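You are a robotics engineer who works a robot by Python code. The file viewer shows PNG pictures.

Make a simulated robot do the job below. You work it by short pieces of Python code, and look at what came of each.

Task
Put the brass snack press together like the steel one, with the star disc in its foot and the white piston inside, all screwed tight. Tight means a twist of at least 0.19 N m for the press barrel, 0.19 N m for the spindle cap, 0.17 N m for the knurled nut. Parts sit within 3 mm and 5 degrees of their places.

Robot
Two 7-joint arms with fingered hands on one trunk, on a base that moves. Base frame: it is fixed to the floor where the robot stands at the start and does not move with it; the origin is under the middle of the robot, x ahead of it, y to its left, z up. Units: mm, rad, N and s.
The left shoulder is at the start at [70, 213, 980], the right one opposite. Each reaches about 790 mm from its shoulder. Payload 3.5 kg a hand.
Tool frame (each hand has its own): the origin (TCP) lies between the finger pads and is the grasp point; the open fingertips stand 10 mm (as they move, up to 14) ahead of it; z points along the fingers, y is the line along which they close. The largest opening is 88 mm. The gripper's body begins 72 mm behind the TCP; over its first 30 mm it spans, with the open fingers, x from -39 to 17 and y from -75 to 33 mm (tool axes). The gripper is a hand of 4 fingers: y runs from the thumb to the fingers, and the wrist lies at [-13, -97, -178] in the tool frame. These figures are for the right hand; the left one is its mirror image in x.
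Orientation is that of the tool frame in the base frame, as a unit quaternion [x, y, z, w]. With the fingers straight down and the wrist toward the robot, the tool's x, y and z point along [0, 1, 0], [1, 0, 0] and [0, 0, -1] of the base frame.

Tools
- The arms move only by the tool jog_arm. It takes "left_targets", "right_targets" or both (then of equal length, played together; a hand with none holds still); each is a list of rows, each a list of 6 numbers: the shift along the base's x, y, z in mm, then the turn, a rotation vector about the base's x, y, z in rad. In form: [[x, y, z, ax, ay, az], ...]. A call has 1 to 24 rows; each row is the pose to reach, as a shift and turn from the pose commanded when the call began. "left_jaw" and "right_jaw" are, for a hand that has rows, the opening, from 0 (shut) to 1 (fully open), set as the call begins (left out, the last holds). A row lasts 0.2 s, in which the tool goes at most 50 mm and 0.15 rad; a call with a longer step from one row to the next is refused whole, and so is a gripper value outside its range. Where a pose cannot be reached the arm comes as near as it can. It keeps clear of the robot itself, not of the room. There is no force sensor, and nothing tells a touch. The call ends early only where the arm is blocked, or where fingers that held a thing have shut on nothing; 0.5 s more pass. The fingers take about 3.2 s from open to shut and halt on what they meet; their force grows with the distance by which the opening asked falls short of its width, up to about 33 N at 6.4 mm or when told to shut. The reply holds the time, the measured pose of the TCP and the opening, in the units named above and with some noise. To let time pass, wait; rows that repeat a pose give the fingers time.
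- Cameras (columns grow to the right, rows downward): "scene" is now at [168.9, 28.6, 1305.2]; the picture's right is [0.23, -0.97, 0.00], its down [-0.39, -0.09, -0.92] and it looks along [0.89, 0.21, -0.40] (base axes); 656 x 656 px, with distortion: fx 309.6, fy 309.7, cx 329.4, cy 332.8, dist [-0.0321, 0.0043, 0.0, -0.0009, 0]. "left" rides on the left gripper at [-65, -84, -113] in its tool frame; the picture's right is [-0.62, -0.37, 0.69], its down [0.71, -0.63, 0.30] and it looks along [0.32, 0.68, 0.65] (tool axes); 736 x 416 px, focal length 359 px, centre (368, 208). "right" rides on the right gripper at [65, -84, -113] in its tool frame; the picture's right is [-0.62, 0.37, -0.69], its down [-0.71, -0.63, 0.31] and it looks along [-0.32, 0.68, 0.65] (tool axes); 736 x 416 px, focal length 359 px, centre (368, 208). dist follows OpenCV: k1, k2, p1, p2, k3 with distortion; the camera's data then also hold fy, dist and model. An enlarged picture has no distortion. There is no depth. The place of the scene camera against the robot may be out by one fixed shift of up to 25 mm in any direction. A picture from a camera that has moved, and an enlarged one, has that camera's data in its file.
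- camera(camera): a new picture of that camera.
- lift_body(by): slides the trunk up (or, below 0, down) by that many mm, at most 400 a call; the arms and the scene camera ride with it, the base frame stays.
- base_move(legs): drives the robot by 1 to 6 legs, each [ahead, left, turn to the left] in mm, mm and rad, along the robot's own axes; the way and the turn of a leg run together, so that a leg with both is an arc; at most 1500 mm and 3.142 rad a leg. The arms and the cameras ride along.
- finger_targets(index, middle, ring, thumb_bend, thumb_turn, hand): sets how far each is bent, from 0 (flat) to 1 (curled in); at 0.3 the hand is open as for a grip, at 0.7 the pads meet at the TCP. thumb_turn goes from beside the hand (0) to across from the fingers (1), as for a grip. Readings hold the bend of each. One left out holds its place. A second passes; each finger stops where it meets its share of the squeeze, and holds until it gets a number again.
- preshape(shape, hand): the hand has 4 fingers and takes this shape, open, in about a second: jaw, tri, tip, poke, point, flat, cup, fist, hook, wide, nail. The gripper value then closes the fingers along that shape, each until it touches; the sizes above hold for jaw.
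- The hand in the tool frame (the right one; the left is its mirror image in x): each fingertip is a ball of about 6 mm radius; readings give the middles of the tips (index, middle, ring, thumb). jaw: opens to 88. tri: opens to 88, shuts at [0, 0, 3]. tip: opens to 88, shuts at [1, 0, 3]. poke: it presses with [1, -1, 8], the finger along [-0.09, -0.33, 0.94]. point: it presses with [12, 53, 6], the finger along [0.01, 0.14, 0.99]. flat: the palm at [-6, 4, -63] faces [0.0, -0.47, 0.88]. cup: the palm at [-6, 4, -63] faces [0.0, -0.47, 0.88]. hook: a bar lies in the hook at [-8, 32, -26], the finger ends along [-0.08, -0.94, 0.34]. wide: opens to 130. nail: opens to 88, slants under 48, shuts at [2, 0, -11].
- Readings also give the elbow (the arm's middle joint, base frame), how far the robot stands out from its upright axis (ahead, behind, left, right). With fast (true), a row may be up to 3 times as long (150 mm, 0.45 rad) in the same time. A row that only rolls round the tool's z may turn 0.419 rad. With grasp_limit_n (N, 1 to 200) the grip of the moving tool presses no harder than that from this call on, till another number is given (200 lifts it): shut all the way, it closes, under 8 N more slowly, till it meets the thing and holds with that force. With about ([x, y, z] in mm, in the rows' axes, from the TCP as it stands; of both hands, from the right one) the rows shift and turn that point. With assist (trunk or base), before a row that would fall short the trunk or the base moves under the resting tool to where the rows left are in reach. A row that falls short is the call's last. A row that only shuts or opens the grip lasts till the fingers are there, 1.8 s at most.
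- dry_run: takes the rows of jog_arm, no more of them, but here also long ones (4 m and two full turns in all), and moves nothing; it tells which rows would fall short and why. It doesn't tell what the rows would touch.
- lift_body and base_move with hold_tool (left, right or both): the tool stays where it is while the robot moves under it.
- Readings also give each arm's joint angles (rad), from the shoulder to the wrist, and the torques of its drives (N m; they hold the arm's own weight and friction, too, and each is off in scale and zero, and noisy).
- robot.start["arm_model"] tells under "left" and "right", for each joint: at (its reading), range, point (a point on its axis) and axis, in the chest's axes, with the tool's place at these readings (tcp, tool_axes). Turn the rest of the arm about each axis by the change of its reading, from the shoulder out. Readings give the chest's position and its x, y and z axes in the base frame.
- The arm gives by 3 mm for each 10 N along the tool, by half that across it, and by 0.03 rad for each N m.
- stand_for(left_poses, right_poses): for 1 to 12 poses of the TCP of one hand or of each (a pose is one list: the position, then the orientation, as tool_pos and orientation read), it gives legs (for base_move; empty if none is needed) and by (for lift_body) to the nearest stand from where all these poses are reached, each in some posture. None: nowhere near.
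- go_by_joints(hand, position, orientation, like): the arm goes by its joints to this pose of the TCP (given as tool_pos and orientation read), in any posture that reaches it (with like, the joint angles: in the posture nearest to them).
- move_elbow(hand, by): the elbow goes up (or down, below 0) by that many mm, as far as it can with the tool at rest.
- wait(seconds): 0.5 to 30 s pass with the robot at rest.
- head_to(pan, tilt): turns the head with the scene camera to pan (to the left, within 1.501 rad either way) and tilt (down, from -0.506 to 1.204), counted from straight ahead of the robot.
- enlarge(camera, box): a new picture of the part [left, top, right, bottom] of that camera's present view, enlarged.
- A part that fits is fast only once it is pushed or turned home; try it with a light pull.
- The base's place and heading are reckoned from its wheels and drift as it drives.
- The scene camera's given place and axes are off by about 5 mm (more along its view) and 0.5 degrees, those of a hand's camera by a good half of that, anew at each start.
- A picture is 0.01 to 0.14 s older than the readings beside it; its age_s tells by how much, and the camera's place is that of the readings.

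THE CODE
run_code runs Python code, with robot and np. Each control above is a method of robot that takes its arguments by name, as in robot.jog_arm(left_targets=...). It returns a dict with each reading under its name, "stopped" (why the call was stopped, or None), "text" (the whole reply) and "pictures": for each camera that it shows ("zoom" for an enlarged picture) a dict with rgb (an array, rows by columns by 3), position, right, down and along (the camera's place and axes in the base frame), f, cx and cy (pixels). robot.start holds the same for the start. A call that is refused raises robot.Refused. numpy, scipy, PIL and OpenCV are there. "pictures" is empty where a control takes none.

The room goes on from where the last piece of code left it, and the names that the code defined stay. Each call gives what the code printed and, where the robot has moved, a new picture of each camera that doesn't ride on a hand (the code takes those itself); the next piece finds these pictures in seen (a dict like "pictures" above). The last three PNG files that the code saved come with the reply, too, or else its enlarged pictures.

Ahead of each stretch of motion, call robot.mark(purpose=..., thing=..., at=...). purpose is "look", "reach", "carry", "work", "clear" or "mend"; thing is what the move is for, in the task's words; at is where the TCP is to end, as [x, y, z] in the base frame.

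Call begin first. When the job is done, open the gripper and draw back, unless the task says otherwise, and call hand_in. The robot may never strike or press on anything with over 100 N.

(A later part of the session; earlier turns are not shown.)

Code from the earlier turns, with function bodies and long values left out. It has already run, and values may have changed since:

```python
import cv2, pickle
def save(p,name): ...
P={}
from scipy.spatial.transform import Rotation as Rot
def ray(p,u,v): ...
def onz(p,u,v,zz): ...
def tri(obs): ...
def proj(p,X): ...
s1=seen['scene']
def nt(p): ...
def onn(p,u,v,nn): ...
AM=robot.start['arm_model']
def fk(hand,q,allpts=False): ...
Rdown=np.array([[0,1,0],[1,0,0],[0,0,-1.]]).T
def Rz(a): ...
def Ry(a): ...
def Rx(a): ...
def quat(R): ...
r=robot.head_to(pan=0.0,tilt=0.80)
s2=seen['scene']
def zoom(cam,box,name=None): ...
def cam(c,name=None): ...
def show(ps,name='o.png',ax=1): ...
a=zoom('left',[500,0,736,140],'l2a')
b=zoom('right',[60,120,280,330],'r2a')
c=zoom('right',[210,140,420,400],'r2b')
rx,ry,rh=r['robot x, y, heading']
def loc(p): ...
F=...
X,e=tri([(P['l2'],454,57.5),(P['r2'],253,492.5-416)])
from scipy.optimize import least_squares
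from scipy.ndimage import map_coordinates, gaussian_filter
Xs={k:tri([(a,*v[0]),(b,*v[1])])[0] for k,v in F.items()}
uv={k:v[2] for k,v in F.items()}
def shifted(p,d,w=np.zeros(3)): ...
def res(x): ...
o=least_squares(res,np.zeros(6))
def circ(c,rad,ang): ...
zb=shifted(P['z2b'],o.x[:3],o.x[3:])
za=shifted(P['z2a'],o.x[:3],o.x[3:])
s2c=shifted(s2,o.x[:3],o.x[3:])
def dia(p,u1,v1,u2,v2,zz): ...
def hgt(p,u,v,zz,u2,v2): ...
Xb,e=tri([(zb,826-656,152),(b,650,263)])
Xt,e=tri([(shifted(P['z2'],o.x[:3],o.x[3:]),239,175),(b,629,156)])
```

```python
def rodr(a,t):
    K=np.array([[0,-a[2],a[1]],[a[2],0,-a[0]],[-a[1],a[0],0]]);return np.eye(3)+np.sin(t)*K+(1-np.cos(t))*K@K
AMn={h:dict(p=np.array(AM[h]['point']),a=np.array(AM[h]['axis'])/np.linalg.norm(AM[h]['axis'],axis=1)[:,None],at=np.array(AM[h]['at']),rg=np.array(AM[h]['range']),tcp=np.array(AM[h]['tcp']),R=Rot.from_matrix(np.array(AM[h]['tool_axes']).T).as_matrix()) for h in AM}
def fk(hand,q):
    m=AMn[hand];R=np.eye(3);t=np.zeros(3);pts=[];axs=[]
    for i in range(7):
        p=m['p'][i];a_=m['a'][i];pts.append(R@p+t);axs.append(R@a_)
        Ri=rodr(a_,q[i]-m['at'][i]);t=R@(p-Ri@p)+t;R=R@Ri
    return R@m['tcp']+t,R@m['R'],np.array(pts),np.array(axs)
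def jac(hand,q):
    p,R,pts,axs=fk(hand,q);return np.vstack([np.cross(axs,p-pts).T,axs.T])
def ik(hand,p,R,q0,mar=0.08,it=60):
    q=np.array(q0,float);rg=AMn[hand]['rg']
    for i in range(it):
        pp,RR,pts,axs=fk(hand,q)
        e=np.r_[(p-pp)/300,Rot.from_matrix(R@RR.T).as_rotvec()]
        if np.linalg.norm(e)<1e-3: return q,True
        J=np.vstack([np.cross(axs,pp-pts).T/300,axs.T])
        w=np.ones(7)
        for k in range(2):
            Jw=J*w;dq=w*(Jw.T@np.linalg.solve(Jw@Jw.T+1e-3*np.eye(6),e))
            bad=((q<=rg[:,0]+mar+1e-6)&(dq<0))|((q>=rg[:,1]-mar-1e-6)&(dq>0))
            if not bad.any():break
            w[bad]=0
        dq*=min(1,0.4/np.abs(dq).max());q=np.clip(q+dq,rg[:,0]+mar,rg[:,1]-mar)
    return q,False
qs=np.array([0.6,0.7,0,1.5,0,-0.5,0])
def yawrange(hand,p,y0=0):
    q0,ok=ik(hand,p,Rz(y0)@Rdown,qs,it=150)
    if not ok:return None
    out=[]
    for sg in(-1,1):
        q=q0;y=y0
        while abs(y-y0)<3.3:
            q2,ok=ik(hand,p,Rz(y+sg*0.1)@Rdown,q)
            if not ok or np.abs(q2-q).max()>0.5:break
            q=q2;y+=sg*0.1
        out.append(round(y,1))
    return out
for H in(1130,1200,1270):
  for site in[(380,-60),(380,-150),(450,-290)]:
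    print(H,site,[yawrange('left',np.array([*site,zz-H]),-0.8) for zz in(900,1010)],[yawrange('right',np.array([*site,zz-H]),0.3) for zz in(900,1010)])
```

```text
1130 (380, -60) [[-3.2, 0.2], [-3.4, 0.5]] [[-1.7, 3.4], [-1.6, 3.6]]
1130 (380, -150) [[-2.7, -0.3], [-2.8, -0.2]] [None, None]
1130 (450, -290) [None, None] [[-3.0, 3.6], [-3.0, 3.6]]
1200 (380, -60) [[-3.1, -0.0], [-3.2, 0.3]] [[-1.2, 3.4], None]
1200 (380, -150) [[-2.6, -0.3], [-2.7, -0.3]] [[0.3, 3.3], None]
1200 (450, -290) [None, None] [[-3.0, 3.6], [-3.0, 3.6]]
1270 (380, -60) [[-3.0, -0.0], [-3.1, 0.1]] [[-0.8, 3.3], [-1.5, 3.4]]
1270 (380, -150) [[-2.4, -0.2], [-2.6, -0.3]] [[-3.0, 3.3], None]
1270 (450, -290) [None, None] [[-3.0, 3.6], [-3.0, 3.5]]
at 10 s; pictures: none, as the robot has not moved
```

```python
def Rside(psi,th=np.radians(35),rho=np.radians(7)):
    R0=np.array([[0,0,1],[0,-1,0],[1,0,0.]]).T   # x up, y right, z ahead
    return Rz(psi)@Rx(-rho)@Ry(th)@R0
print(Rside(0)@np.array([[0,-38,5],[5,38,6],[-9,38,6],[-23,50,0],[-13,-97,-178],[-13,-130,-222],[65,-84,-113],[-39,-75,-72]]).T)
rng=np.random.default_rng(0)
def iks(hand,p,R,n=25):
    out=[];rg=AMn[hand]['rg']
    for i in range(n):
        q,ok=ik(hand,p,R,np.clip(qs+rng.normal(0,0.9,7),rg[:,0]+.1,rg[:,1]-.1),it=80)
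        if ok: out.append((round(float(np.minimum(q-rg[:,0],rg[:,1]-q).min()),2),q,fk(hand,q)[2][3]))
    return sorted(out,key=lambda x:-x[0])
H=1131
for nm,p,R in [('pre',(590,-320,980),Rside(0.75)),('pick',(782,-326,840),Rside(0.75)),('hold',(380,-40,840),Rside(1.6)),('hold',(380,-40,840),Rside(1.9))]:
    print(nm)
    for x in iks('right',np.array(p)-[0,0,H],R)[:12:2]: print(x[0],x[1],x[2]+[0,0,H])
print('jar',loc(onz(s2c,603,380,824)))
print(r['text'][:10])
```

```text
[[   4.1     7.78   -0.25  -13.19 -153.27 -189.31  -55.28  -81.35]
 [  37.37  -37.64  -39.03  -51.92  107.42  143.25   97.76   75.58]
 [  -7.48    5.28   -6.1   -12.61   78.94   99.97  106.94    0.14]]
pre
0.53 [ 2.31  0.13 -0.51  1.96 -0.69  0.76  0.68] [ 298.6  -267.19 1308.99]
0.53 [ 1.45  1.35  1.54  1.98  0.31  0.65 -0.3 ] [ 160.28 -495.31 1118.51]
0.52 [ 2.42  0.99  0.2   1.99 -0.06  0.62  0.05] [ 198.57 -457.3  1238.48]
0.52 [ 2.36  1.1   0.36  1.99  0.03  0.62 -0.03] [ 186.87 -472.91 1212.47]
0.52 [ 2.33  1.13  0.4   1.99  0.05  0.62 -0.05] [ 184.49 -475.81 1206.44]
0.51 [ 2.46  0.72 -0.05  1.99 -0.27  0.64  0.24] [ 228.77 -409.36 1285.12]
pick
0.43 [ 1.15  0.46  1.77  0.46  0.05  0.03 -0.66] [ 322.2  -320.74 1023.43]
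0.42 [ 1.32  0.43  0.92  0.45 -0.12  0.05  0.1 ] [ 332.1  -315.6  1044.37]
0.4 [ 1.36  0.39  0.63  0.44 -0.17  0.08  0.38] [ 335.79 -309.55 1048.92]
0.4 [ 1.34  0.07 -0.94  0.44 -0.16  0.37  1.96] [ 348.23 -258.91 1047.23]
0.39 [ 1.37  0.11 -0.74  0.43 -0.2   0.33  1.74] [ 348.07 -266.98 1051.51]
0.38 [ 1.4   0.24 -0.17  0.41 -0.24  0.21  1.15] [ 344.34 -287.91 1055.22]
hold
0.25 [ 1.41  0.88  0.66  2.27 -0.72  0.47 -1.08] [ 263.25 -429.67 1075.88]
0.24 [ 1.28  0.96  0.84  2.27 -0.6   0.46 -1.11] [ 242.37 -442.48 1059.68]
0.23 [ 0.54  1.06  1.79  2.28 -0.15  0.43 -1.23] [ 159.98 -457.26  989.11]
0.11 [ 0.04  0.88  2.46  2.28  0.21  0.43 -1.32] [  99.04 -429.81  930.28]
hold
0.39 [ 1.43  0.97  0.85  2.13 -0.32  0.08 -0.97] [ 247.19 -445.54 1086.57]
0.39 [ 1.39  0.99  0.91  2.13 -0.28  0.08 -0.98] [ 242.41 -448.16 1081.51]
0.39 [ 1.6   0.85  0.58  2.12 -0.51  0.1  -0.91] [ 273.84 -426.08 1113.01]
0.3 [ 1.78  0.33 -0.01  2.08 -1.17  0.24 -0.73] [ 345.88 -310.98 1162.18]
0.14 [ 1.77  0.21 -0.13  2.06 -1.32  0.29 -0.69] [ 355.32 -277.81 1161.97]
0.11 [ 1.77  0.18 -0.15  2.06 -1.35  0.3  -0.68] [ 356.72 -271.4  1161.4 ]
jar [ 553.48 -619.87  824.  ]
time: 9.6
at 10 s; pictures: none, as the robot has not moved
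```

```python
from scipy.spatial.transform import Slerp
ST=r
def upd(r):
    global ST,rx,ry,rh
    ST=r
    return r
def wor(p): return Rz(rh)@np.array(p,float)+np.array([rx,ry,0])
def pose(h,r=None):
    r=r or ST
    return loc(r[h+'_tool_pos']),Rz(-rh)@Rot.from_quat(r[h+'_orientation']).as_matrix()
def mark(purpose,thing,at): robot.mark(purpose=purpose,thing=thing,at=[round(float(x),1) for x in wor(at)])
qa=np.array(ST['right_joint angles']);qb,ok=ik('right',np.array([600,-320,950-H]),Rside(0.75),[1.7,1.25,1.2,1.9,0.2,0.6,-0.2]);print(qb,ok)
for t in np.linspace(0,1,9):
    p,R,pts,_=fk('right',qa+(qb-qa)*t);print(p+[0,0,H],pts[3]+[0,0,H],pts[5]+[0,0,H])
p,R=pose('right');print(p,R)
print(robot.dry_run(right_targets=[list(Rz(rh)@(np.array([600,-320,950])-p))+list(Rz(rh)@Rot.from_matrix(Rside(0.75)@R.T).as_rotvec())])['text'])
```

```text
[ 1.66  1.28  1.16  1.92  0.11  0.63 -0.31] True
[ 545.01   23.63 1232.39] [ 235.31 -119.13 1356.34] [ 447.56   11.14 1410.  ]
[ 594.16  -20.33 1193.98] [ 267.25 -173.68 1346.42] [ 495.27  -44.7  1369.54]
[ 631.32  -59.17 1147.69] [ 291.39 -229.71 1324.77] [ 528.2   -99.23 1317.86]
[ 655.44  -94.49 1099.53] [ 304.77 -285.2  1293.93] [ 544.79 -151.03 1260.02]
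[ 666.95 -129.2  1054.64] [ 305.28 -338.17 1257.27] [ 544.96 -199.17 1201.  ]
[ 666.89 -166.8  1016.41] [ 291.98 -386.7  1218.64] [ 529.82 -243.05 1145.23]
[ 655.98 -210.38  986.3 ] [ 265.11 -429.04 1182.02] [ 501.35 -282.3  1096.36]
[ 634.05 -261.63  964.33] [ 226.1  -463.67 1151.19] [ 462.1  -316.65 1057.1 ]
[ 600.   -320.    950.01] [ 177.48 -489.32 1129.34] [ 414.91 -345.73 1029.23]
[ 551.19   24.87 1228.6 ] [[ 0.  1. -0.]
 [ 1. -0. -0.]
 [-0. -0. -1.]]
every row is in reach
right fingertips at the last pose, as now bent (base frame): [[1107.0, 322.0, 960.0], [1108.0, 314.0, 948.0], [1106.0, 303.0, 938.0], [1012.0, 343.0, 944.0]]
at 10 s; pictures: scene
```

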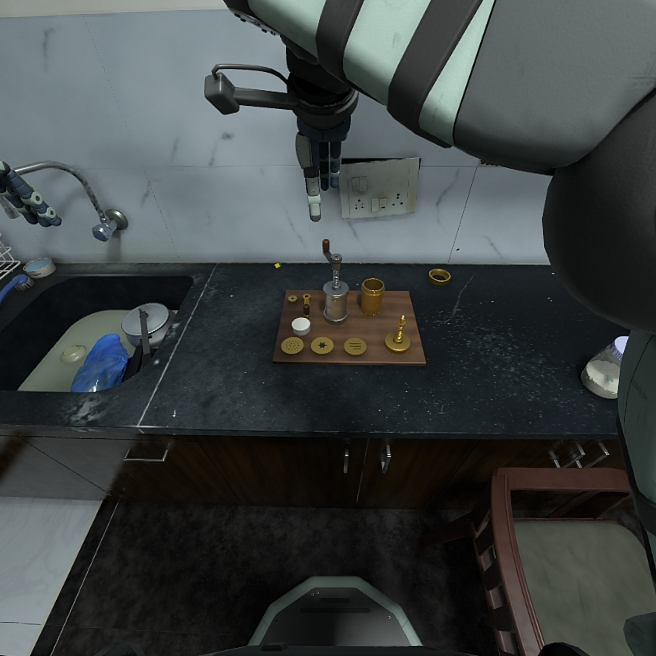

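```python
tp=np.array([570,-330,990.])
mark("reach","brass foot ring",tp)
r=upd(robot.go_by_joints(hand='right',position=list(wor(tp)),orientation=quat(Rz(rh)@Rside(0.75)),like=list(qb)))
print(r['stopped'],pose('right'),r['right_joint angles'],r['stands out'])
if not r['stopped']:
    P['r3']=cam('right')
    mark("reach","brass foot ring",tp+[150,0,0])
    r=upd(robot.base_move(legs=[[150,0,0]]))
    print(r['text'])
    rx,ry,rh=r['robot x, y, heading']
    show([cam('left','l4'),cam('right','r4')],'b.png',0)
```

```text
None (array([ 571.55, -329.7 ,  989.3 ]), array([[ 0.35,  0.68,  0.65],
       [ 0.46, -0.73,  0.51],
       [ 0.81,  0.12, -0.57]])) [1.822, 1.421, 1.154, 2.065, 0.284, 0.63, -0.258] [619.0, 265.0, 402.0, 569.0]
time: 15.1
left_tool_pos: [704.9, 890.8, 1233.1]
left_orientation: [0.487, 0.874, -0.002, -0.002]
left_grip_width: 87.6
left_shape: jaw
left_bend: [0.3, 0.3, 0.3, 0.3, 0.97]
left_fingertips: [[-6.2, 49.5, 1.0], [8.2, 50.5, 3.1], [23.1, 50.3, 0.2], [0.0, -50.5, 1.3]]
left_joint angles: [2.958, -0.178, -0.949, 1.688, -1.026, -0.672, 0.106]
left_joint torques: [6.57, -2.57, -1.21, -6.0, -0.05, 0.31, -0.08]
left_elbow: [530.6, 595.7, 1419.1]
right_tool_pos: [1168.7, 388.3, 988.1]
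right_orientation: [0.686, 0.562, 0.397, -0.237]
right_grip_width: 87.8
right_shape: jaw
right_bend: [0.3, 0.3, 0.3, 0.3, 0.97]
right_fingertips: [[4.6, 49.0, 1.5], [-9.2, 50.3, 3.1], [-23.2, 50.4, -0.1], [0.3, -50.4, 1.4]]
right_joint angles: [1.822, 1.421, 1.152, 2.065, 0.283, 0.628, -0.26]
right_joint torques: [8.46, -2.69, 5.75, 1.08, -1.21, 0.26, 0.02]
right_elbow: [892.1, 11.0, 1141.1]
trunk travel left (down, up): [-696.0, 144.0]
robot x, y, heading: [509.9, 366.3, 0.558]
stands out: [620.0, 265.0, 402.0, 569.0]
chest position: [512.5, 364.6, 1133.1]
chest axes: [[0.8493, 0.5279, -0.0039], [-0.5279, 0.8493, 0.0008], [0.0037, 0.0013, 1.0]]
head pan, tilt: [0.0, 0.799]
at 15 s; pictures: scene, b.png
```

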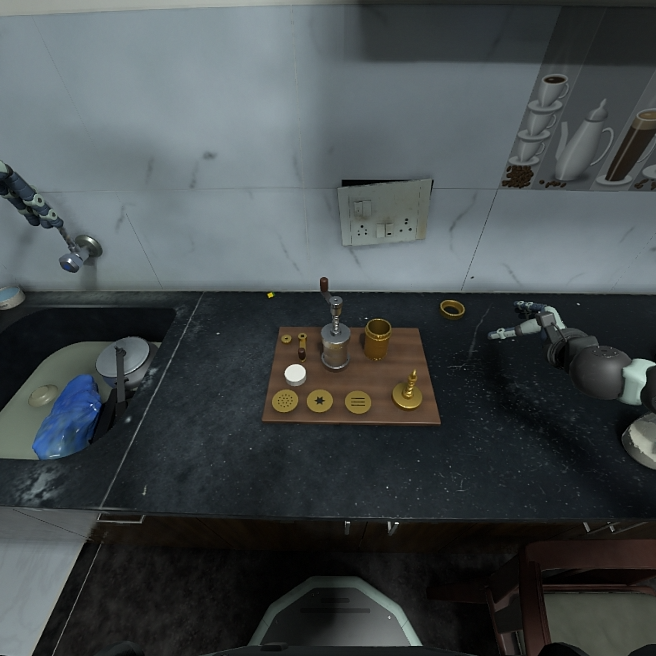

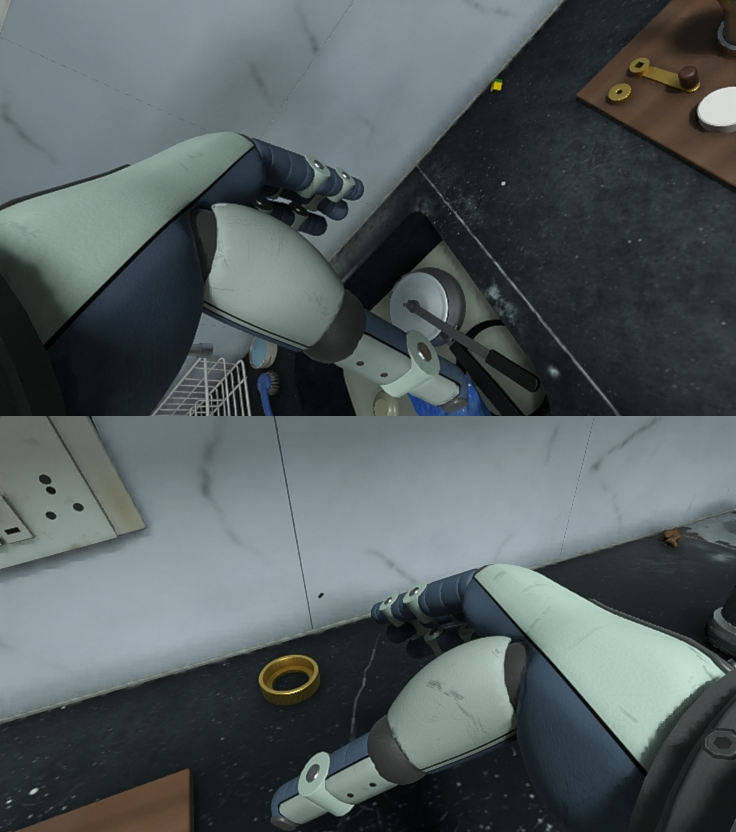

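```python
CAL={'scene':np.r_[-4.3,13.7,-14.3,0,0,0.],'left':np.zeros(6),'right':np.zeros(6)}
def L(p,c):
    q=dict(p);q['position']=loc(p['position']);q['cam']=c
    M=Rz(-rh)@np.array([p['right'],p['down'],p['along']]).T;M=Rot.from_matrix(M).as_matrix()
    q['right'],q['down'],q['along']=M.T
    q['poses']={h:pose(h) for h in('left','right')}
    return q
def C(p,cal=None):
    x=(cal or CAL)[p['cam']];M=np.array([p['right'],p['down'],p['along']]).T
    return shifted(p,x[:3] if p['cam']=='scene' else M@x[:3],M@x[3:])
def cam(c,name=None):
    p=L(robot.camera(camera=c)['pictures'][c],c);CUR[c]=p
    if name:P[name]=p
    return p
def zoom(c,box,name=None):
    p=L(robot.enlarge(camera=c,box=[int(round(b)) for b in box])['pictures']['zoom'],c)
    if name:P[name]=p
    return p
CUR={}
def zat(c,X,size,name=None):
    p=C(cam(c));u,v=proj(p,np.array(X,float))[0];Hh,W=p['rgb'].shape[:2]
    h=size*p['f']/((np.array(X)-p['position'])@p['along'])/2;h=min(h,Hh/2);w=h*W/Hh
    u=np.clip(u,w,W-w);v=np.clip(v,h,Hh-h)
    return zoom(c,[u-w,v-h,u+w,v+h],name)
def draw(p,circles=[],pts=[],sc=1):
    im=cv2.resize(p['rgb'].astype(np.uint8),None,fx=sc,fy=sc,interpolation=cv2.INTER_CUBIC);q=C(p)
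    for c_,rad in circles:
        for u,v in (proj(q,circ(c_,rad,np.linspace(0,2*np.pi,48,endpoint=False)))+.5)*sc-.5:
            if abs(u)<5e3 and abs(v)<5e3: cv2.circle(im,(int(round(u*8)),int(round(v*8))),8,(255,0,0),-1,cv2.LINE_AA,3)
    for X in pts:
        u,v=(proj(q,np.array(X,float))[0]+.5)*sc-.5
        if abs(u)<5e3 and abs(v)<5e3: cv2.drawMarker(im,(int(round(u)),int(round(v))),(0,255,0),0,9,1)
    return im
M=np.array([s2['right'],s2['down'],s2['along']]).T;CAL['scene'][3:]=M.T@o.x[3:]
cam('scene','s4');cam('left','l4');cam('right','r4')
G={'ring':[782,-326,840],'star':[484,29,852],'piston':[549,83,859],'nut':[657,113,851],'sq':[664,75,853],'barrel':[623,-98,924],'cap':[497,-151,852],'steel':[592,-3,1026]}
show([zat('scene',G['ring'],130,'s4ring'),zat('right',G['ring'],90,'r4ring')],'a.png')
show([zat('scene',[630,90,850],150,'s4nut'),zat('left',[630,90,850],130,'l4nut')],'b.png')
show([zat('scene',[510,50,850],150,'s4star'),zat('scene',[497,-151,880],150,'s4cap')],'c.png')
zat('scene',[610,-50,920],240,'s4mid');
show([draw(P['s4ring'],[(G['ring'],32)]),draw(P['r4ring'],[(G['ring'],32)])],'a.png')
```

```text
at 15 s; pictures: b.png, c.png, a.png
```

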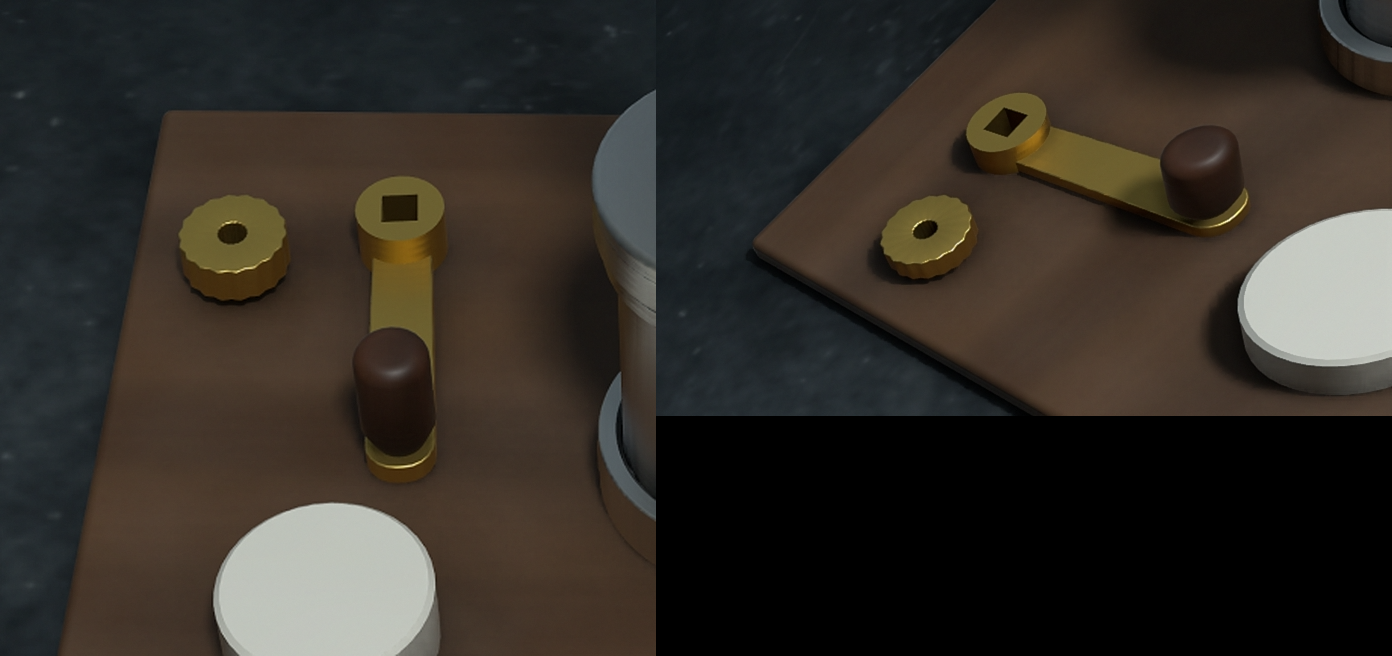

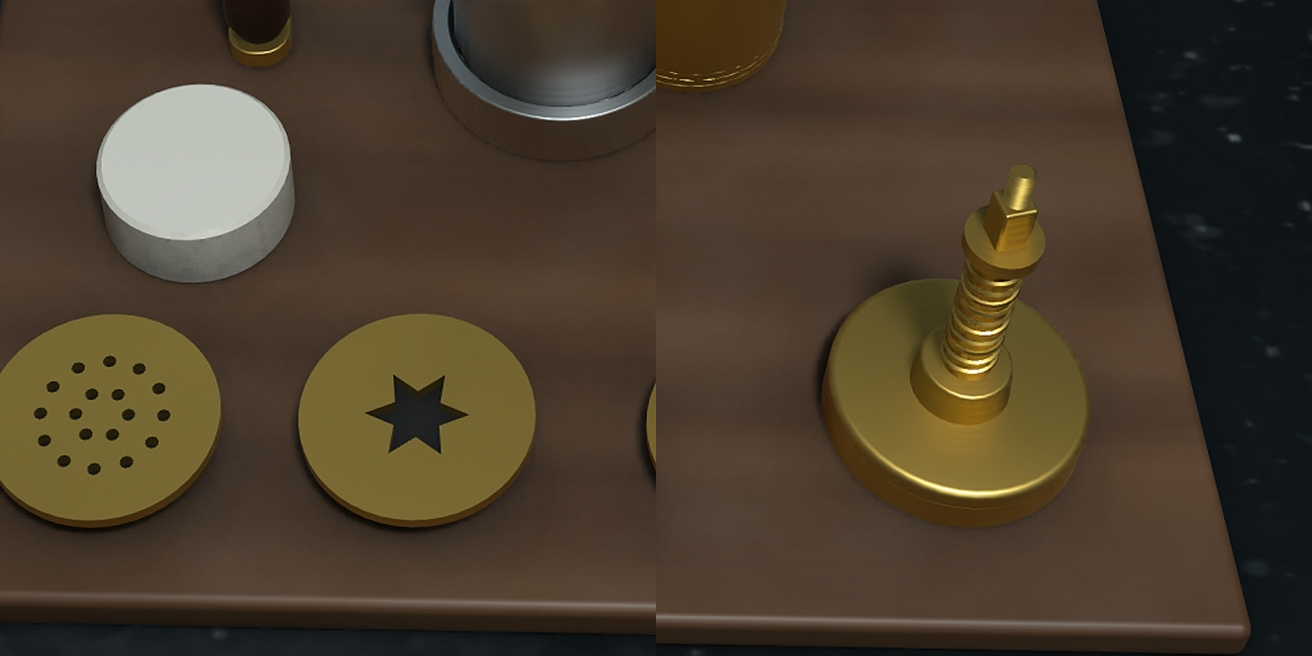

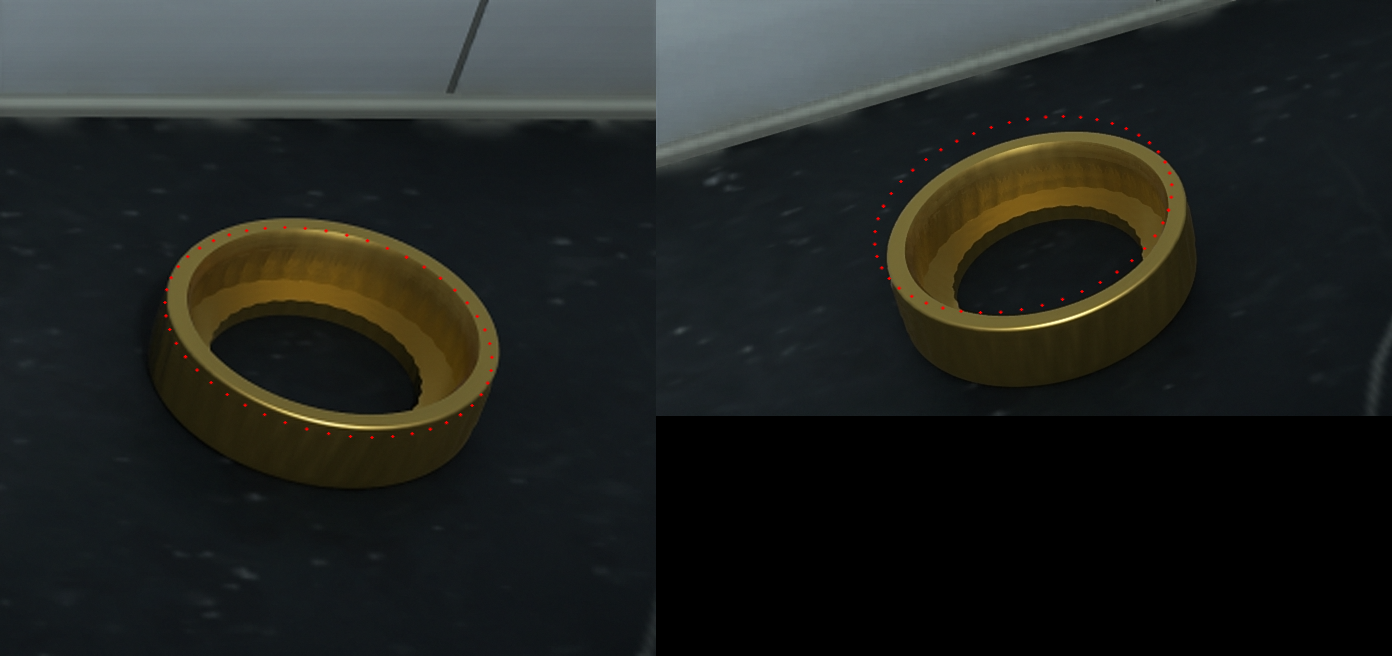

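```python
CMD={h:pose(h) for h in('left','right')}
def path(p0,R0,wps,v=40,w=0.13,ease=True):
    # wps: list of (p,R); one flowing path through them
    ps=[np.array(p0,float)]+[np.array(x[0],float) for x in wps];Rs=[R0]
    for x in wps: Rs.append(Rs[-1] if x[1] is None else x[1])
    seg=[max(np.linalg.norm(ps[i+1]-ps[i])/(wps[i][2] if len(wps[i])>2 else v),Rot.from_matrix(Rs[i+1]@Rs[i].T).magnitude()/w,1e-3) for i in range(len(wps))]
    T_=np.r_[0,np.cumsum(seg)];n=max(1,int(np.ceil(T_[-1]-1e-6)));st=np.ones(n)
    if ease and n>=3: st=np.r_[.5,np.ones(n-1),.5]
    ts=np.minimum(np.cumsum(st)/st.sum()*T_[-1],T_[-1]);sl=Slerp(T_,Rot.from_matrix(np.array(Rs)))
    return [(np.array([np.interp(t,T_,np.array(ps)[:,k]) for k in range(3)]),sl(t).as_matrix()) for t in ts]
def torows(h,seq):
    p0,R0=CMD[h]
    return [[float(x) for x in np.r_[Rz(rh)@(p-p0),Rz(rh)@Rot.from_matrix(R@R0.T).as_rotvec()]] for p,R in seq]
def play(seqs,dry=False,**kw):
    n=max(len(s_) for s_ in seqs.values());seqs={h:s_+[s_[-1]]*(n-len(s_)) for h,s_ in seqs.items()}
    if dry:
        idx=np.unique(np.linspace(0,n-1,min(n,24)).round().astype(int))
        print(robot.dry_run(**{h+'_targets':torows(h,[s_[i] for i in idx]) for h,s_ in seqs.items()})['text']);return
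    for i in range(0,n,24):
        r=upd(robot.jog_arm(**{h+'_targets':torows(h,s_[i:i+24]) for h,s_ in seqs.items()},**kw))
        kw={k:v for k,v in kw.items() if not k.endswith('jaw')}
        for h,s_ in seqs.items(): CMD[h]=s_[i:i+24][-1]
        if r['stopped']:
            print('STOPPED',r['stopped']);print(r['text'])
            for h in seqs: CMD[h]=pose(h)
            raise RuntimeError('stopped')
    return r
def mv(h,wps,v=40,w=0.13,jaw=None,dry=False,ease=True,**kw):
    if jaw is not None: kw[h+'_jaw']=float(jaw)
    return play({h:path(*CMD[h],wps,v,w,ease)},dry,**kw)
def stat(h):
    p,R=pose(h);print(h,'t',ST['time'],'p',p,'err',p-CMD[h][0],'rot err mrad',Rot.from_matrix(R@CMD[h][1].T).as_rotvec()*1000,'w',ST[h+'_grip_width'],'bend',ST[h+'_bend'])
    print('   tips',ST[h+'_fingertips'],'q',ST[h+'_joint angles'],'tau',ST[h+'_joint torques'])
def tips(h):
    p,R=pose(h);return p+np.array(ST[h+'_fingertips'])@R.T
tp=np.array([765,-342,885.])
mark("reach","brass foot ring",tp)
mv('right',[(tp,Rside(0.75))],dry=True)
r=mv('right',[(tp,Rside(0.75))]);stat('right');print(r['pictures'].keys())
upd(robot.finger_targets(hand='right',ring=0.05));stat('right');print(tips('right'))
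show([cam('right','r5'),zat('right',G['ring'],80,'r5ring')],'a.png',0)
show([zat('scene',[750,-340,880],260,'s5')],'b.png')
```

```text
every row is in reach
right fingertips at the last pose, as now bent (base frame): [[1386.0, 472.0, 895.0], [1386.0, 464.0, 884.0], [1385.0, 454.0, 874.0], [1290.0, 494.0, 880.0]]
right t 17.7 p [ 763.92 -341.37  885.8 ] err [-1.08  0.63  0.8 ] rot err mrad [-0.66 -0.12 -0.99] w 87.8 bend [0.3, 0.3, 0.3, 0.3, 0.97]
   tips [[4.6, 49.0, 1.5], [-9.2, 50.3, 3.1], [-23.2, 50.4, -0.1], [0.3, -50.4, 1.4]] q [1.466, 0.688, 1.079, 0.904, -0.028, 0.199, -0.115] tau [15.74, -0.12, 3.47, -1.28, -1.34, 0.18, 0.08]
dict_keys([])
right t 18.7 p [ 764.11 -341.25  885.8 ] err [-0.89  0.75  0.8 ] rot err mrad [-0.66 -0.12 -0.99] w 85.0 bend [0.3, 0.3, 0.05, 0.34, 0.97]
   tips [[4.6, 49.0, 1.5], [-9.2, 50.3, 3.1], [-26.7, 76.8, -15.0], [0.3, -50.4, 1.4]] q [1.466, 0.686, 1.08, 0.902, -0.028, 0.199, -0.115] tau [15.54, 0.16, 3.62, -1.06, -1.38, 0.28, 0.08]
[[ 799.82 -373.97  894.68]
 [ 796.88 -380.51  882.71]
 [ 796.91 -417.06  882.04]
 [ 731.06 -303.77  879.08]]
at 19 s; pictures: scene, a.png, b.png
```

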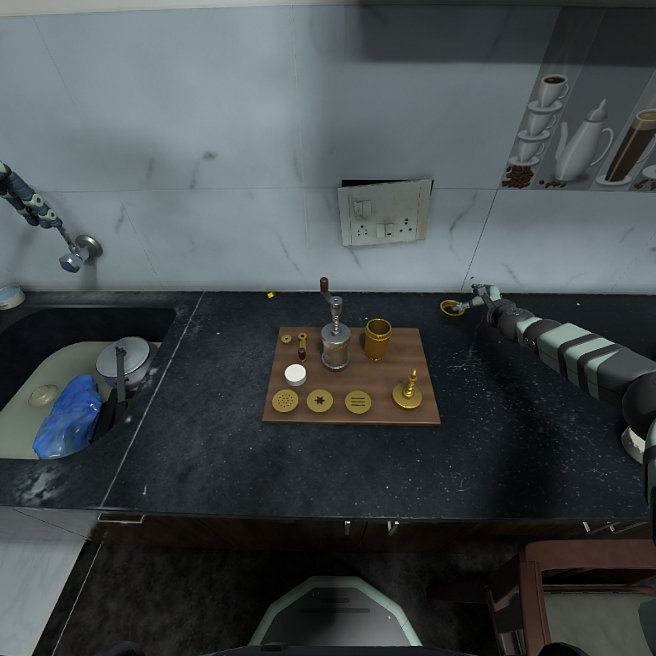

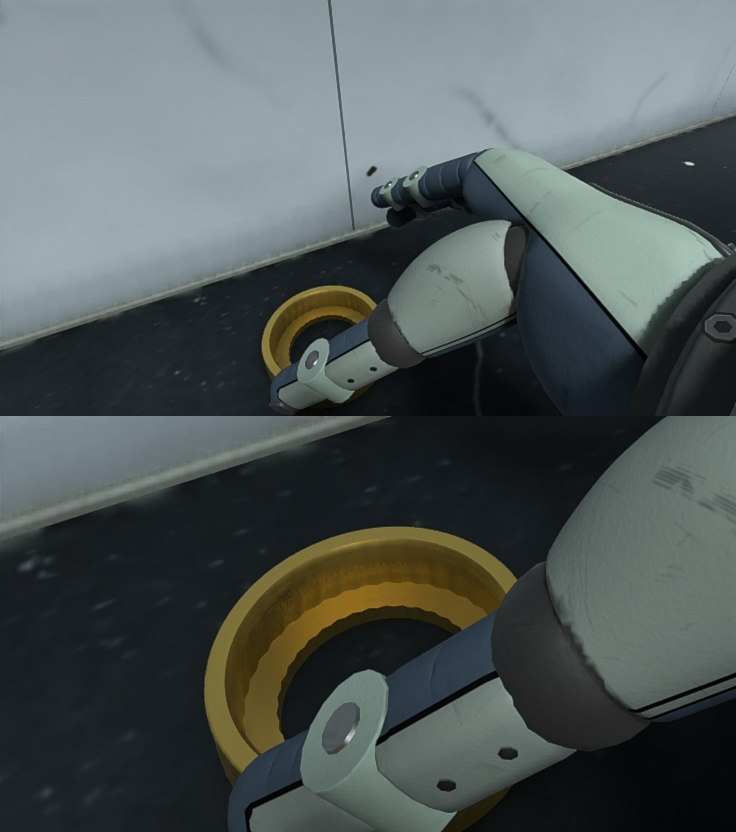

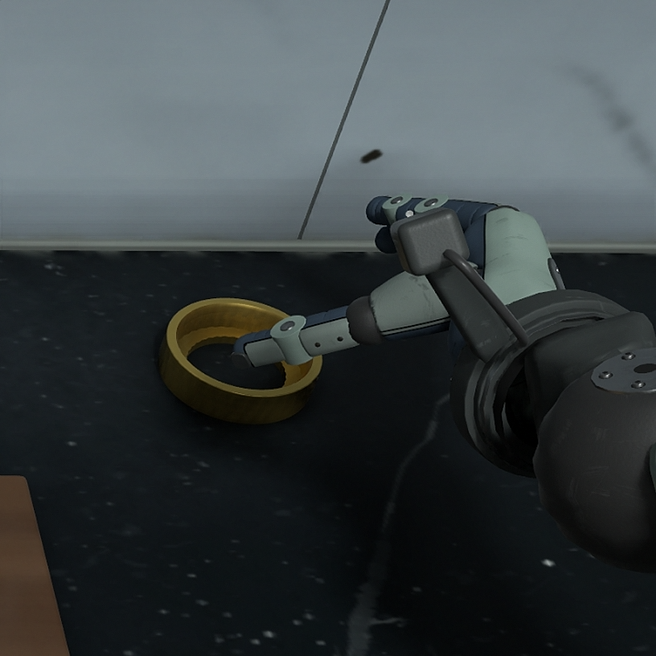

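```python
def rays(p,uv):
    uv=np.atleast_2d(np.array(uv,float));x=(uv[:,0]-p['cx'])/p['f'];y=(uv[:,1]-p['cy'])/p.get('fy',p['f'])
    if p.get('dist') is not None:
        K=np.array([[p['f'],0,p['cx']],[0,p.get('fy',p['f']),p['cy']],[0,0,1]]);x,y=cv2.undistortPoints(uv[:,None],K,np.array(p['dist'],float))[:,0].T
    d=p['along']+x[:,None]*p['right']+y[:,None]*p['down'];return d/np.linalg.norm(d,axis=1)[:,None]
def onzs(p,uv,zz):
    d=rays(p,uv);return p['position']+d*((zz-p['position'][2])/d[:,2])[:,None]
def fitc(X,r0=None):
    f=lambda x:np.hypot(X[:,0]-x[0],X[:,1]-x[1])-(r0 or x[2])
    A=np.c_[2*X[:,:2],np.ones(len(X))];s_=np.linalg.lstsq(A,(X[:,:2]**2).sum(1),rcond=None)[0]
    x0=[s_[0],s_[1],np.sqrt(s_[2]+s_[0]**2+s_[1]**2)]
    o_=least_squares(f,x0[:2] if r0 else x0,loss='cauchy',f_scale=0.15);return np.r_[o_.x[:2],X[0,2]],(r0 or o_.x[2]),o_.fun
def edges(p,uv,zz,r0=None,k=4,mask=None,tol=0.2):
    q=C(p);c_,rad,_=fitc(onzs(q,uv,zz),r0)
    im=gaussian_filter(np.sqrt(p['rgb'].astype(float)),(.8,.8,0));Hh,W=im.shape[:2]
    for it in range(3):
        ang=np.linspace(0,2*np.pi,90,endpoint=False);A=proj(q,circ(c_,rad,ang));t=np.roll(A,-1,0)-np.roll(A,1,0);n=np.c_[t[:,1],-t[:,0]];n/=np.linalg.norm(n,axis=1)[:,None]
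        kk=k if it==0 else max(2,k-1);ss=np.arange(-kk,kk+.01,.25);S=A[:,None]+n[:,None]*ss[None,:,None]
        g=np.linalg.norm([np.gradient(map_coordinates(im[...,ch],[S[...,1],S[...,0]],order=3,mode='nearest'),axis=1) for ch in range(3)],axis=0)
        j=g.argmax(1);E=S[np.arange(90),j];ok=(j>0)&(j<len(ss)-1)&(g.max(1)>0.06)&(E[:,0]>3)&(E[:,0]<W-4)&(E[:,1]>3)&(E[:,1]<Hh-4)
        if mask: ok&=np.array([bool(mask(*e_)) for e_ in E])
        E=E[ok];c_,rad,f=fitc(onzs(q,E,zz),r0)
    return E[abs(f)<tol],c_,rad
for n,c_ in [('l2a','left'),('l2','left'),('r2a','right'),('r2b','right'),('r2','right'),('z2a','scene'),('z2b','scene'),('z2','scene')]:
    P['o'+n]=L(P[n],c_);P['o'+n]['old']=True
OP=[];OC=[];OT=[]
for k,v in F.items():
    if k in('nut','sq','star','holes'):
        for n,uv_ in zip(('ol2a','or2a','oz2a'),v): OP.append((k,n,uv_))
OP+=[('nut','s4nut',(232,233.5)),('nut','l4nut',(925-656,229.5)),('sq','s4nut',(399.7,208.3)),('sq','l4nut',(1005.5-656,122.5)),('star','s4star',(416.8,414)),('holes','s4star',(102,414.5)),
('steel','oz2',(239,175)),('steel','or2a',(629,156)),('spot','s5',(371.5,156)),('spot','r5',(371.7,171)),('spot','r4',(320.7,595.3-416)),('spot','oz2',(647.5,151.3))]
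ims=[]
def addc(name,n,uv,zz,**kw):
    E,c_,rad=edges(P[n],uv,zz,**kw);OC.append((name,n,E,c_,rad));print(name,n,len(E),c_,round(rad,2))
    im=P[n]['rgb'].astype(np.uint8).copy()
    for e_ in E: cv2.circle(im,tuple(int(round(x)) for x in e_),1,(255,0,0),-1)
    ims.append(im)
addc('ring','s4ring',[(167,296),(290,218),(499,352),(372,430)],840)
addc('ring','r4ring',[(887-656,260),(1075-656,131),(1187-656,207),(1005-656,331)],840)
addc('ring','r5ring',[(204,690-416),(395,526-416),(515,575-416),(238,768-416),(275,568-416)],840,mask=lambda u,v:v<-0.66*(u-250)+335)
addc('star','s4star',[(299,415),(418,314),(536,415),(415,520)],852)
addc('star','ol2a',[(535,145),(665,61),(714,98),(590,182)],852)
addc('star','or2a',[(309,309),(354,267),(398,309),(354,350)],852)
addc('barrel','oz2b',[(762-656,150),(822-656,113),(890-656,153),(828-656,191)],924,k=2)
addc('barrel','or2a',[(623,263),(646,230),(677,264),(653,296)],924,k=2)
show([np.concatenate([ims[1],ims[2]],0),ims[0]],'a.png')
def tipsof(p,h,tt):return p['poses'][h][0]+np.array(tt)@p['poses'][h][1].T
tt=tips('right')
A=zat('right',tt[0],40,'r5tip');B=zat('scene',(tt[0]+tt[3])/2,130,'s5tip');A2=zat('right',tt[3],40,'r5thumb')
show([np.concatenate([draw(A,pts=tt),draw(A2,pts=tt)],0),draw(B,pts=tt)],'b.png')
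tl=tips('left')
A=zat('left',tl[1],60,'l5tip');B=zat('scene',tl[1],70,'s5tipl')
show([draw(A,pts=tl),draw(B,pts=tl)],'c.png')
```

```text
ring s4ring 45 [ 784.62 -327.67  840.  ] 32.59
ring r4ring 89 [ 775.15 -327.23  840.  ] 31.83
ring r5ring 49 [ 776.14 -325.1   840.  ] 31.24
star s4star 90 [485.26  29.79 852.  ] 26.46
star ol2a 87 [483.29  28.57 852.  ] 26.64
star or2a 90 [483.54  29.51 852.  ] 26.46
barrel oz2b 71 [623.59 -98.05 924.  ] 26.65
barrel or2a 37 [622.89 -96.72 924.  ] 24.8
at 19 s; pictures: a.png, b.png, c.png
```

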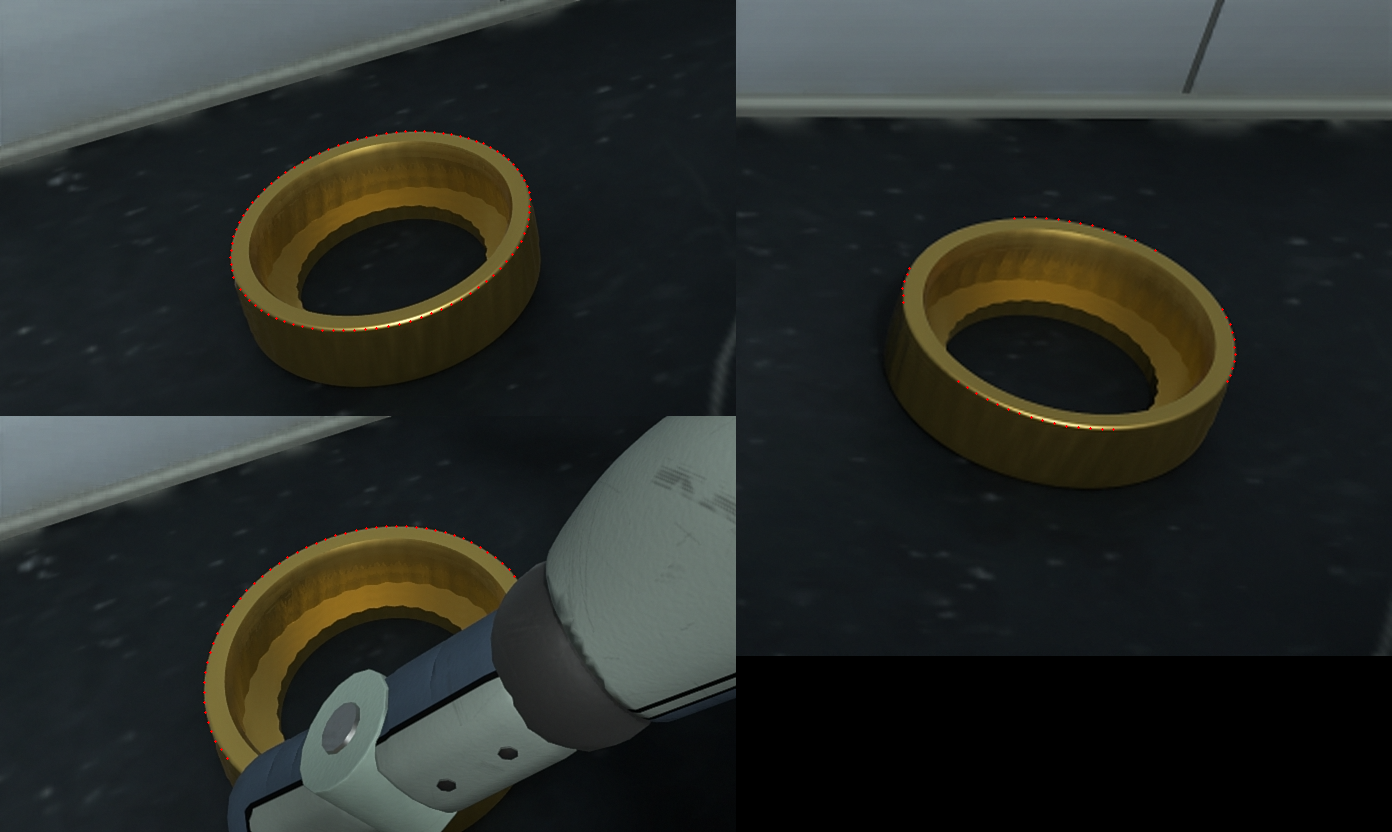

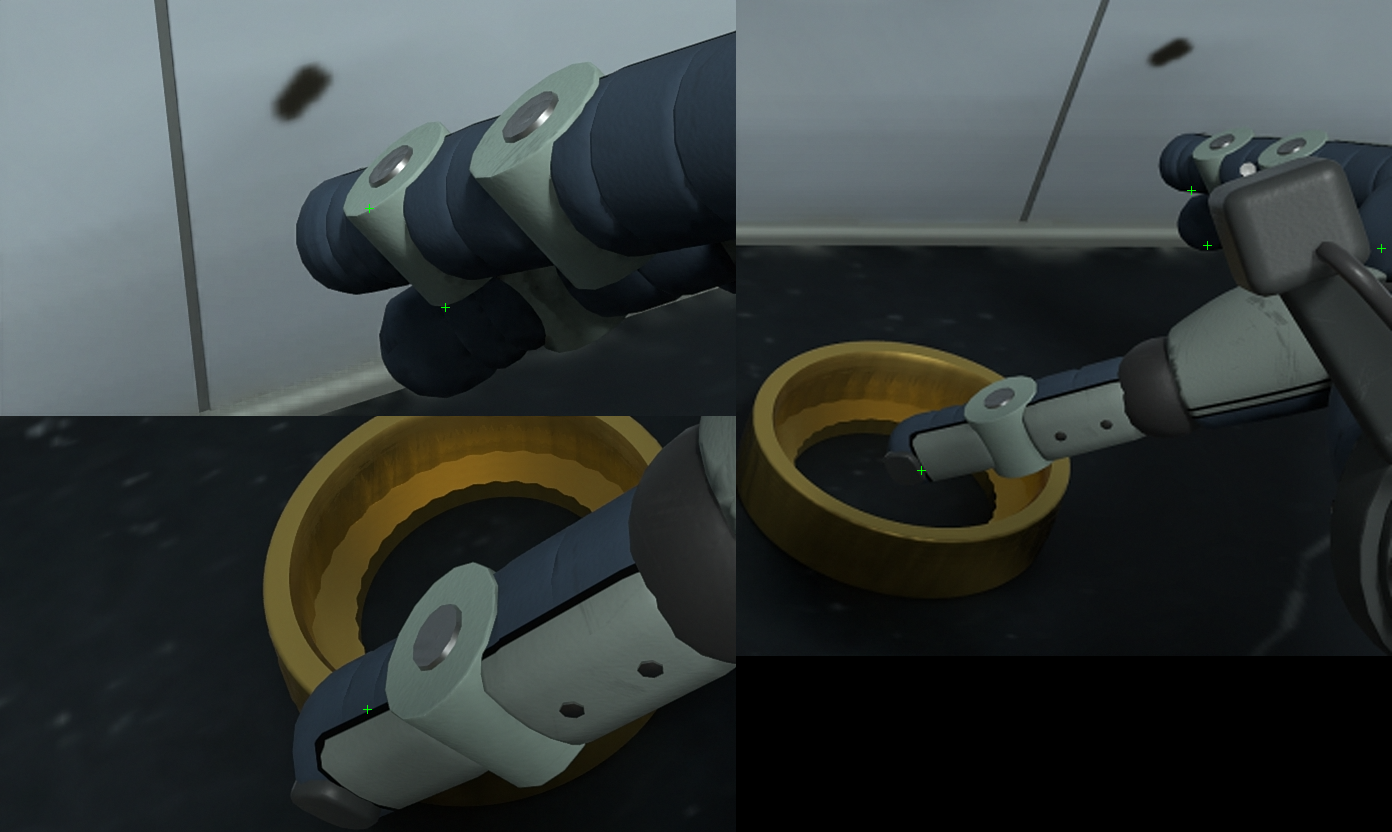

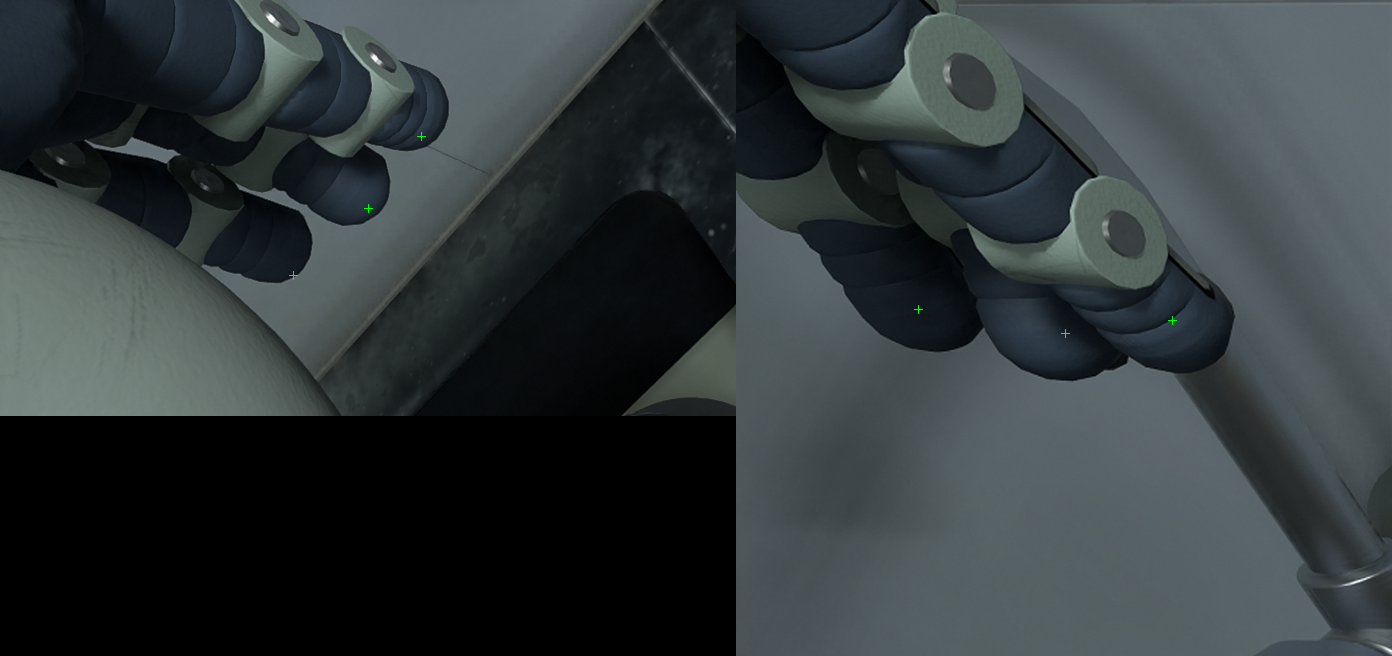

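```python
OC=[x for x in OC if x[0]!='barrel' and x[1]!='s4ring']
ims=[]
addc('ring','s4ring',[(167,296),(290,218),(499,352),(372,429),(200,243),(440,262),(225,383),(470,405)],840,tol=0.35,k=3)
OT=[('r5tip',tt[0],(355,233),.7),('r5tip',tt[1],(440,337),.7),('r5thumb',tt[3],(353,329),1.2),
('s5tip',tt[0],(453,163),.7),('s5tip',tt[1],(469,222),.7),('s5tip',tt[3],(183,450),1.2),
('l5tip',tl[0],(408,108),.7),('l5tip',tl[1],(349,184),.7),('l5tip',tl[2],(273,243),.7),
('s5tipl',tl[0],(442,322),1),('s5tipl',tl[1],(324,328),1),('s5tipl',tl[2],(189,302),1)]
OP+=[('spot','r5tip',(301.5,92.5)),('spot','s5tip',(1170.5-736,53))]
OP=[x for x in OP if not(x[0]=='spot' and x[1] in('r5','s5'))]
def BA(verbose=True):
    global CAL,PT,CI
    pn=sorted({x[0] for x in OP});cn=sorted({x[0] for x in OC})
    x0=[CAL['scene'],CAL['left'],CAL['right'],np.zeros(3)]
    for k in pn: x0.append(tri([(C(P[n]),*uv_) for kk,n,uv_ in OP if kk==k])[0])
    for k in cn: x0.append([np.r_[x[3],x[4]] for x in OC if x[0]==k][0])
    def un(x):
        cal={'scene':x[:6],'left':x[6:12],'right':x[12:18]};i=21+3*len(pn)
        return cal,x[18:21],dict(zip(pn,x[21:i].reshape(-1,3))),dict(zip(cn,x[i:].reshape(-1,4)))
    def f(x,rep=False):
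        cal,od,pt,ci=un(x);ch={}
        def g(n):
            if n not in ch:
                q=C(P[n],cal)
                if P[n].get('old'): q=shifted(q,Rz(od[2])@q['position']-q['position']+[od[0],od[1],0],np.array([0,0,od[2]]))
                ch[n]=q
            return ch[n]
        out=[cal['scene'][:3]/15,cal['scene'][3:]/.009,cal['left'][:3]/3,cal['left'][3:]/.005,cal['right'][:3]/3,cal['right'][3:]/.005,od/[2,2,.003]]
        def pe(q,X,uv_):
            dist=np.linalg.norm(X-q['position']);return np.cross(rays(q,uv_)[0],X-q['position']),dist
        for k,n,uv_ in OP:
            e_,dist=pe(g(n),pt[k],uv_);out.append(e_/(0.15+dist*0.0006))
            if rep:print(k,n,round(np.linalg.norm(e_),2),end='; ')
        for n,X,uv_,sg in OT:
            e_,dist=pe(g(n),X,uv_);out.append(e_/sg)
            if rep:print('tip',n,round(np.linalg.norm(e_),2),end='; ')
        for k,n,E,_,_ in OC:
            q=g(n);c_=ci[k];X=onzs(q,E,c_[2]);e_=np.hypot(*(X[:,:2]-c_[:2]).T)-c_[3];dist=np.linalg.norm(c_[:3]-q['position'])
            out.append(e_/(0.15+dist*0.0006)*np.sqrt(3/len(E)))
            if rep:print('circ',k,n,round(np.sqrt((e_**2).mean()),2),end='; ')
        return np.concatenate(out)
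    o_=least_squares(f,np.concatenate(x0),x_scale='jac',loss='soft_l1',f_scale=1.5)
    CAL,od,PT,CI=un(o_.x);sd=un(np.sqrt(np.diag(np.linalg.inv(o_.jac.T@o_.jac))))
    if verbose: f(o_.x,True);print()
    for k in CAL:print(k,CAL[k]*[1,1,1,1e3,1e3,1e3],'+-',sd[0][k]*[1,1,1,1e3,1e3,1e3])
    print('old',od*[1,1,1e3])
    for k in PT:print(k,PT[k],sd[2][k])
    for k in CI:print(k,CI[k],sd[3][k])
BA()
```

```text
ring s4ring 82 [ 784.62 -327.69  840.  ] 32.6
nut ol2a 0.6; nut or2a 0.35; nut oz2a 0.18; sq ol2a 0.22; sq or2a 0.16; sq oz2a 0.12; star ol2a 0.33; star or2a 0.13; star oz2a 0.47; holes ol2a 0.3; holes or2a 0.3; holes oz2a 0.21; nut s4nut 0.35; nut l4nut 0.24; sq s4nut 0.07; sq l4nut 0.22; star s4star 0.18; holes s4star 0.16; steel oz2 0.03; steel or2a 0.02; spot r4 0.21; spot oz2 0.36; spot r5tip 0.17; spot s5tip 0.66; tip r5tip 0.42; tip r5tip 0.67; tip r5thumb 0.85; tip s5tip 0.55; tip s5tip 0.57; tip s5tip 0.96; tip l5tip 0.48; tip l5tip 0.48; tip l5tip 1.06; tip s5tipl 0.78; tip s5tipl 0.75; tip s5tipl 0.48; circ ring r4ring 0.2; circ ring r5ring 0.09; circ star s4star 0.1; circ star ol2a 0.09; circ star or2a 0.13; circ ring s4ring 0.17; 
scene [ -7.81   5.91 -13.93  -5.41  -8.82  -1.58] +- [1.43 2.75 1.57 2.9  2.94 2.09]
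left [ 1.83  4.08  4.57  1.12  0.79 -0.91] +- [0.84 0.75 2.02 2.94 2.94 2.04]
right [ 2.22 -3.72 -0.08 -5.31 -5.74 -5.43] +- [0.52 0.58 1.27 1.63 1.48 3.14]
old [ 0.1  -0.3   0.46]
holes [485.85  99.97 842.31] [1.22 0.91 2.31]
nut [659.69 114.73 843.43] [1.68 0.59 2.31]
spot [ 870.93 -399.58  870.62] [3.   1.31 1.79]
sq [667.12  75.89 843.83] [1.71 0.63 2.29]
star [485.92  28.27 842.56] [1.22 1.08 2.34]
steel [ 599.65   -4.83 1016.07] [1.86 1.   1.84]
ring [ 781.08 -327.84  836.31   32.42] [1.38 0.55 1.13 0.19]
star [485.96  28.55 842.38  26.94] [1.22 1.08 2.45 0.21]
at 19 s; pictures: none, as the robot has not moved
```

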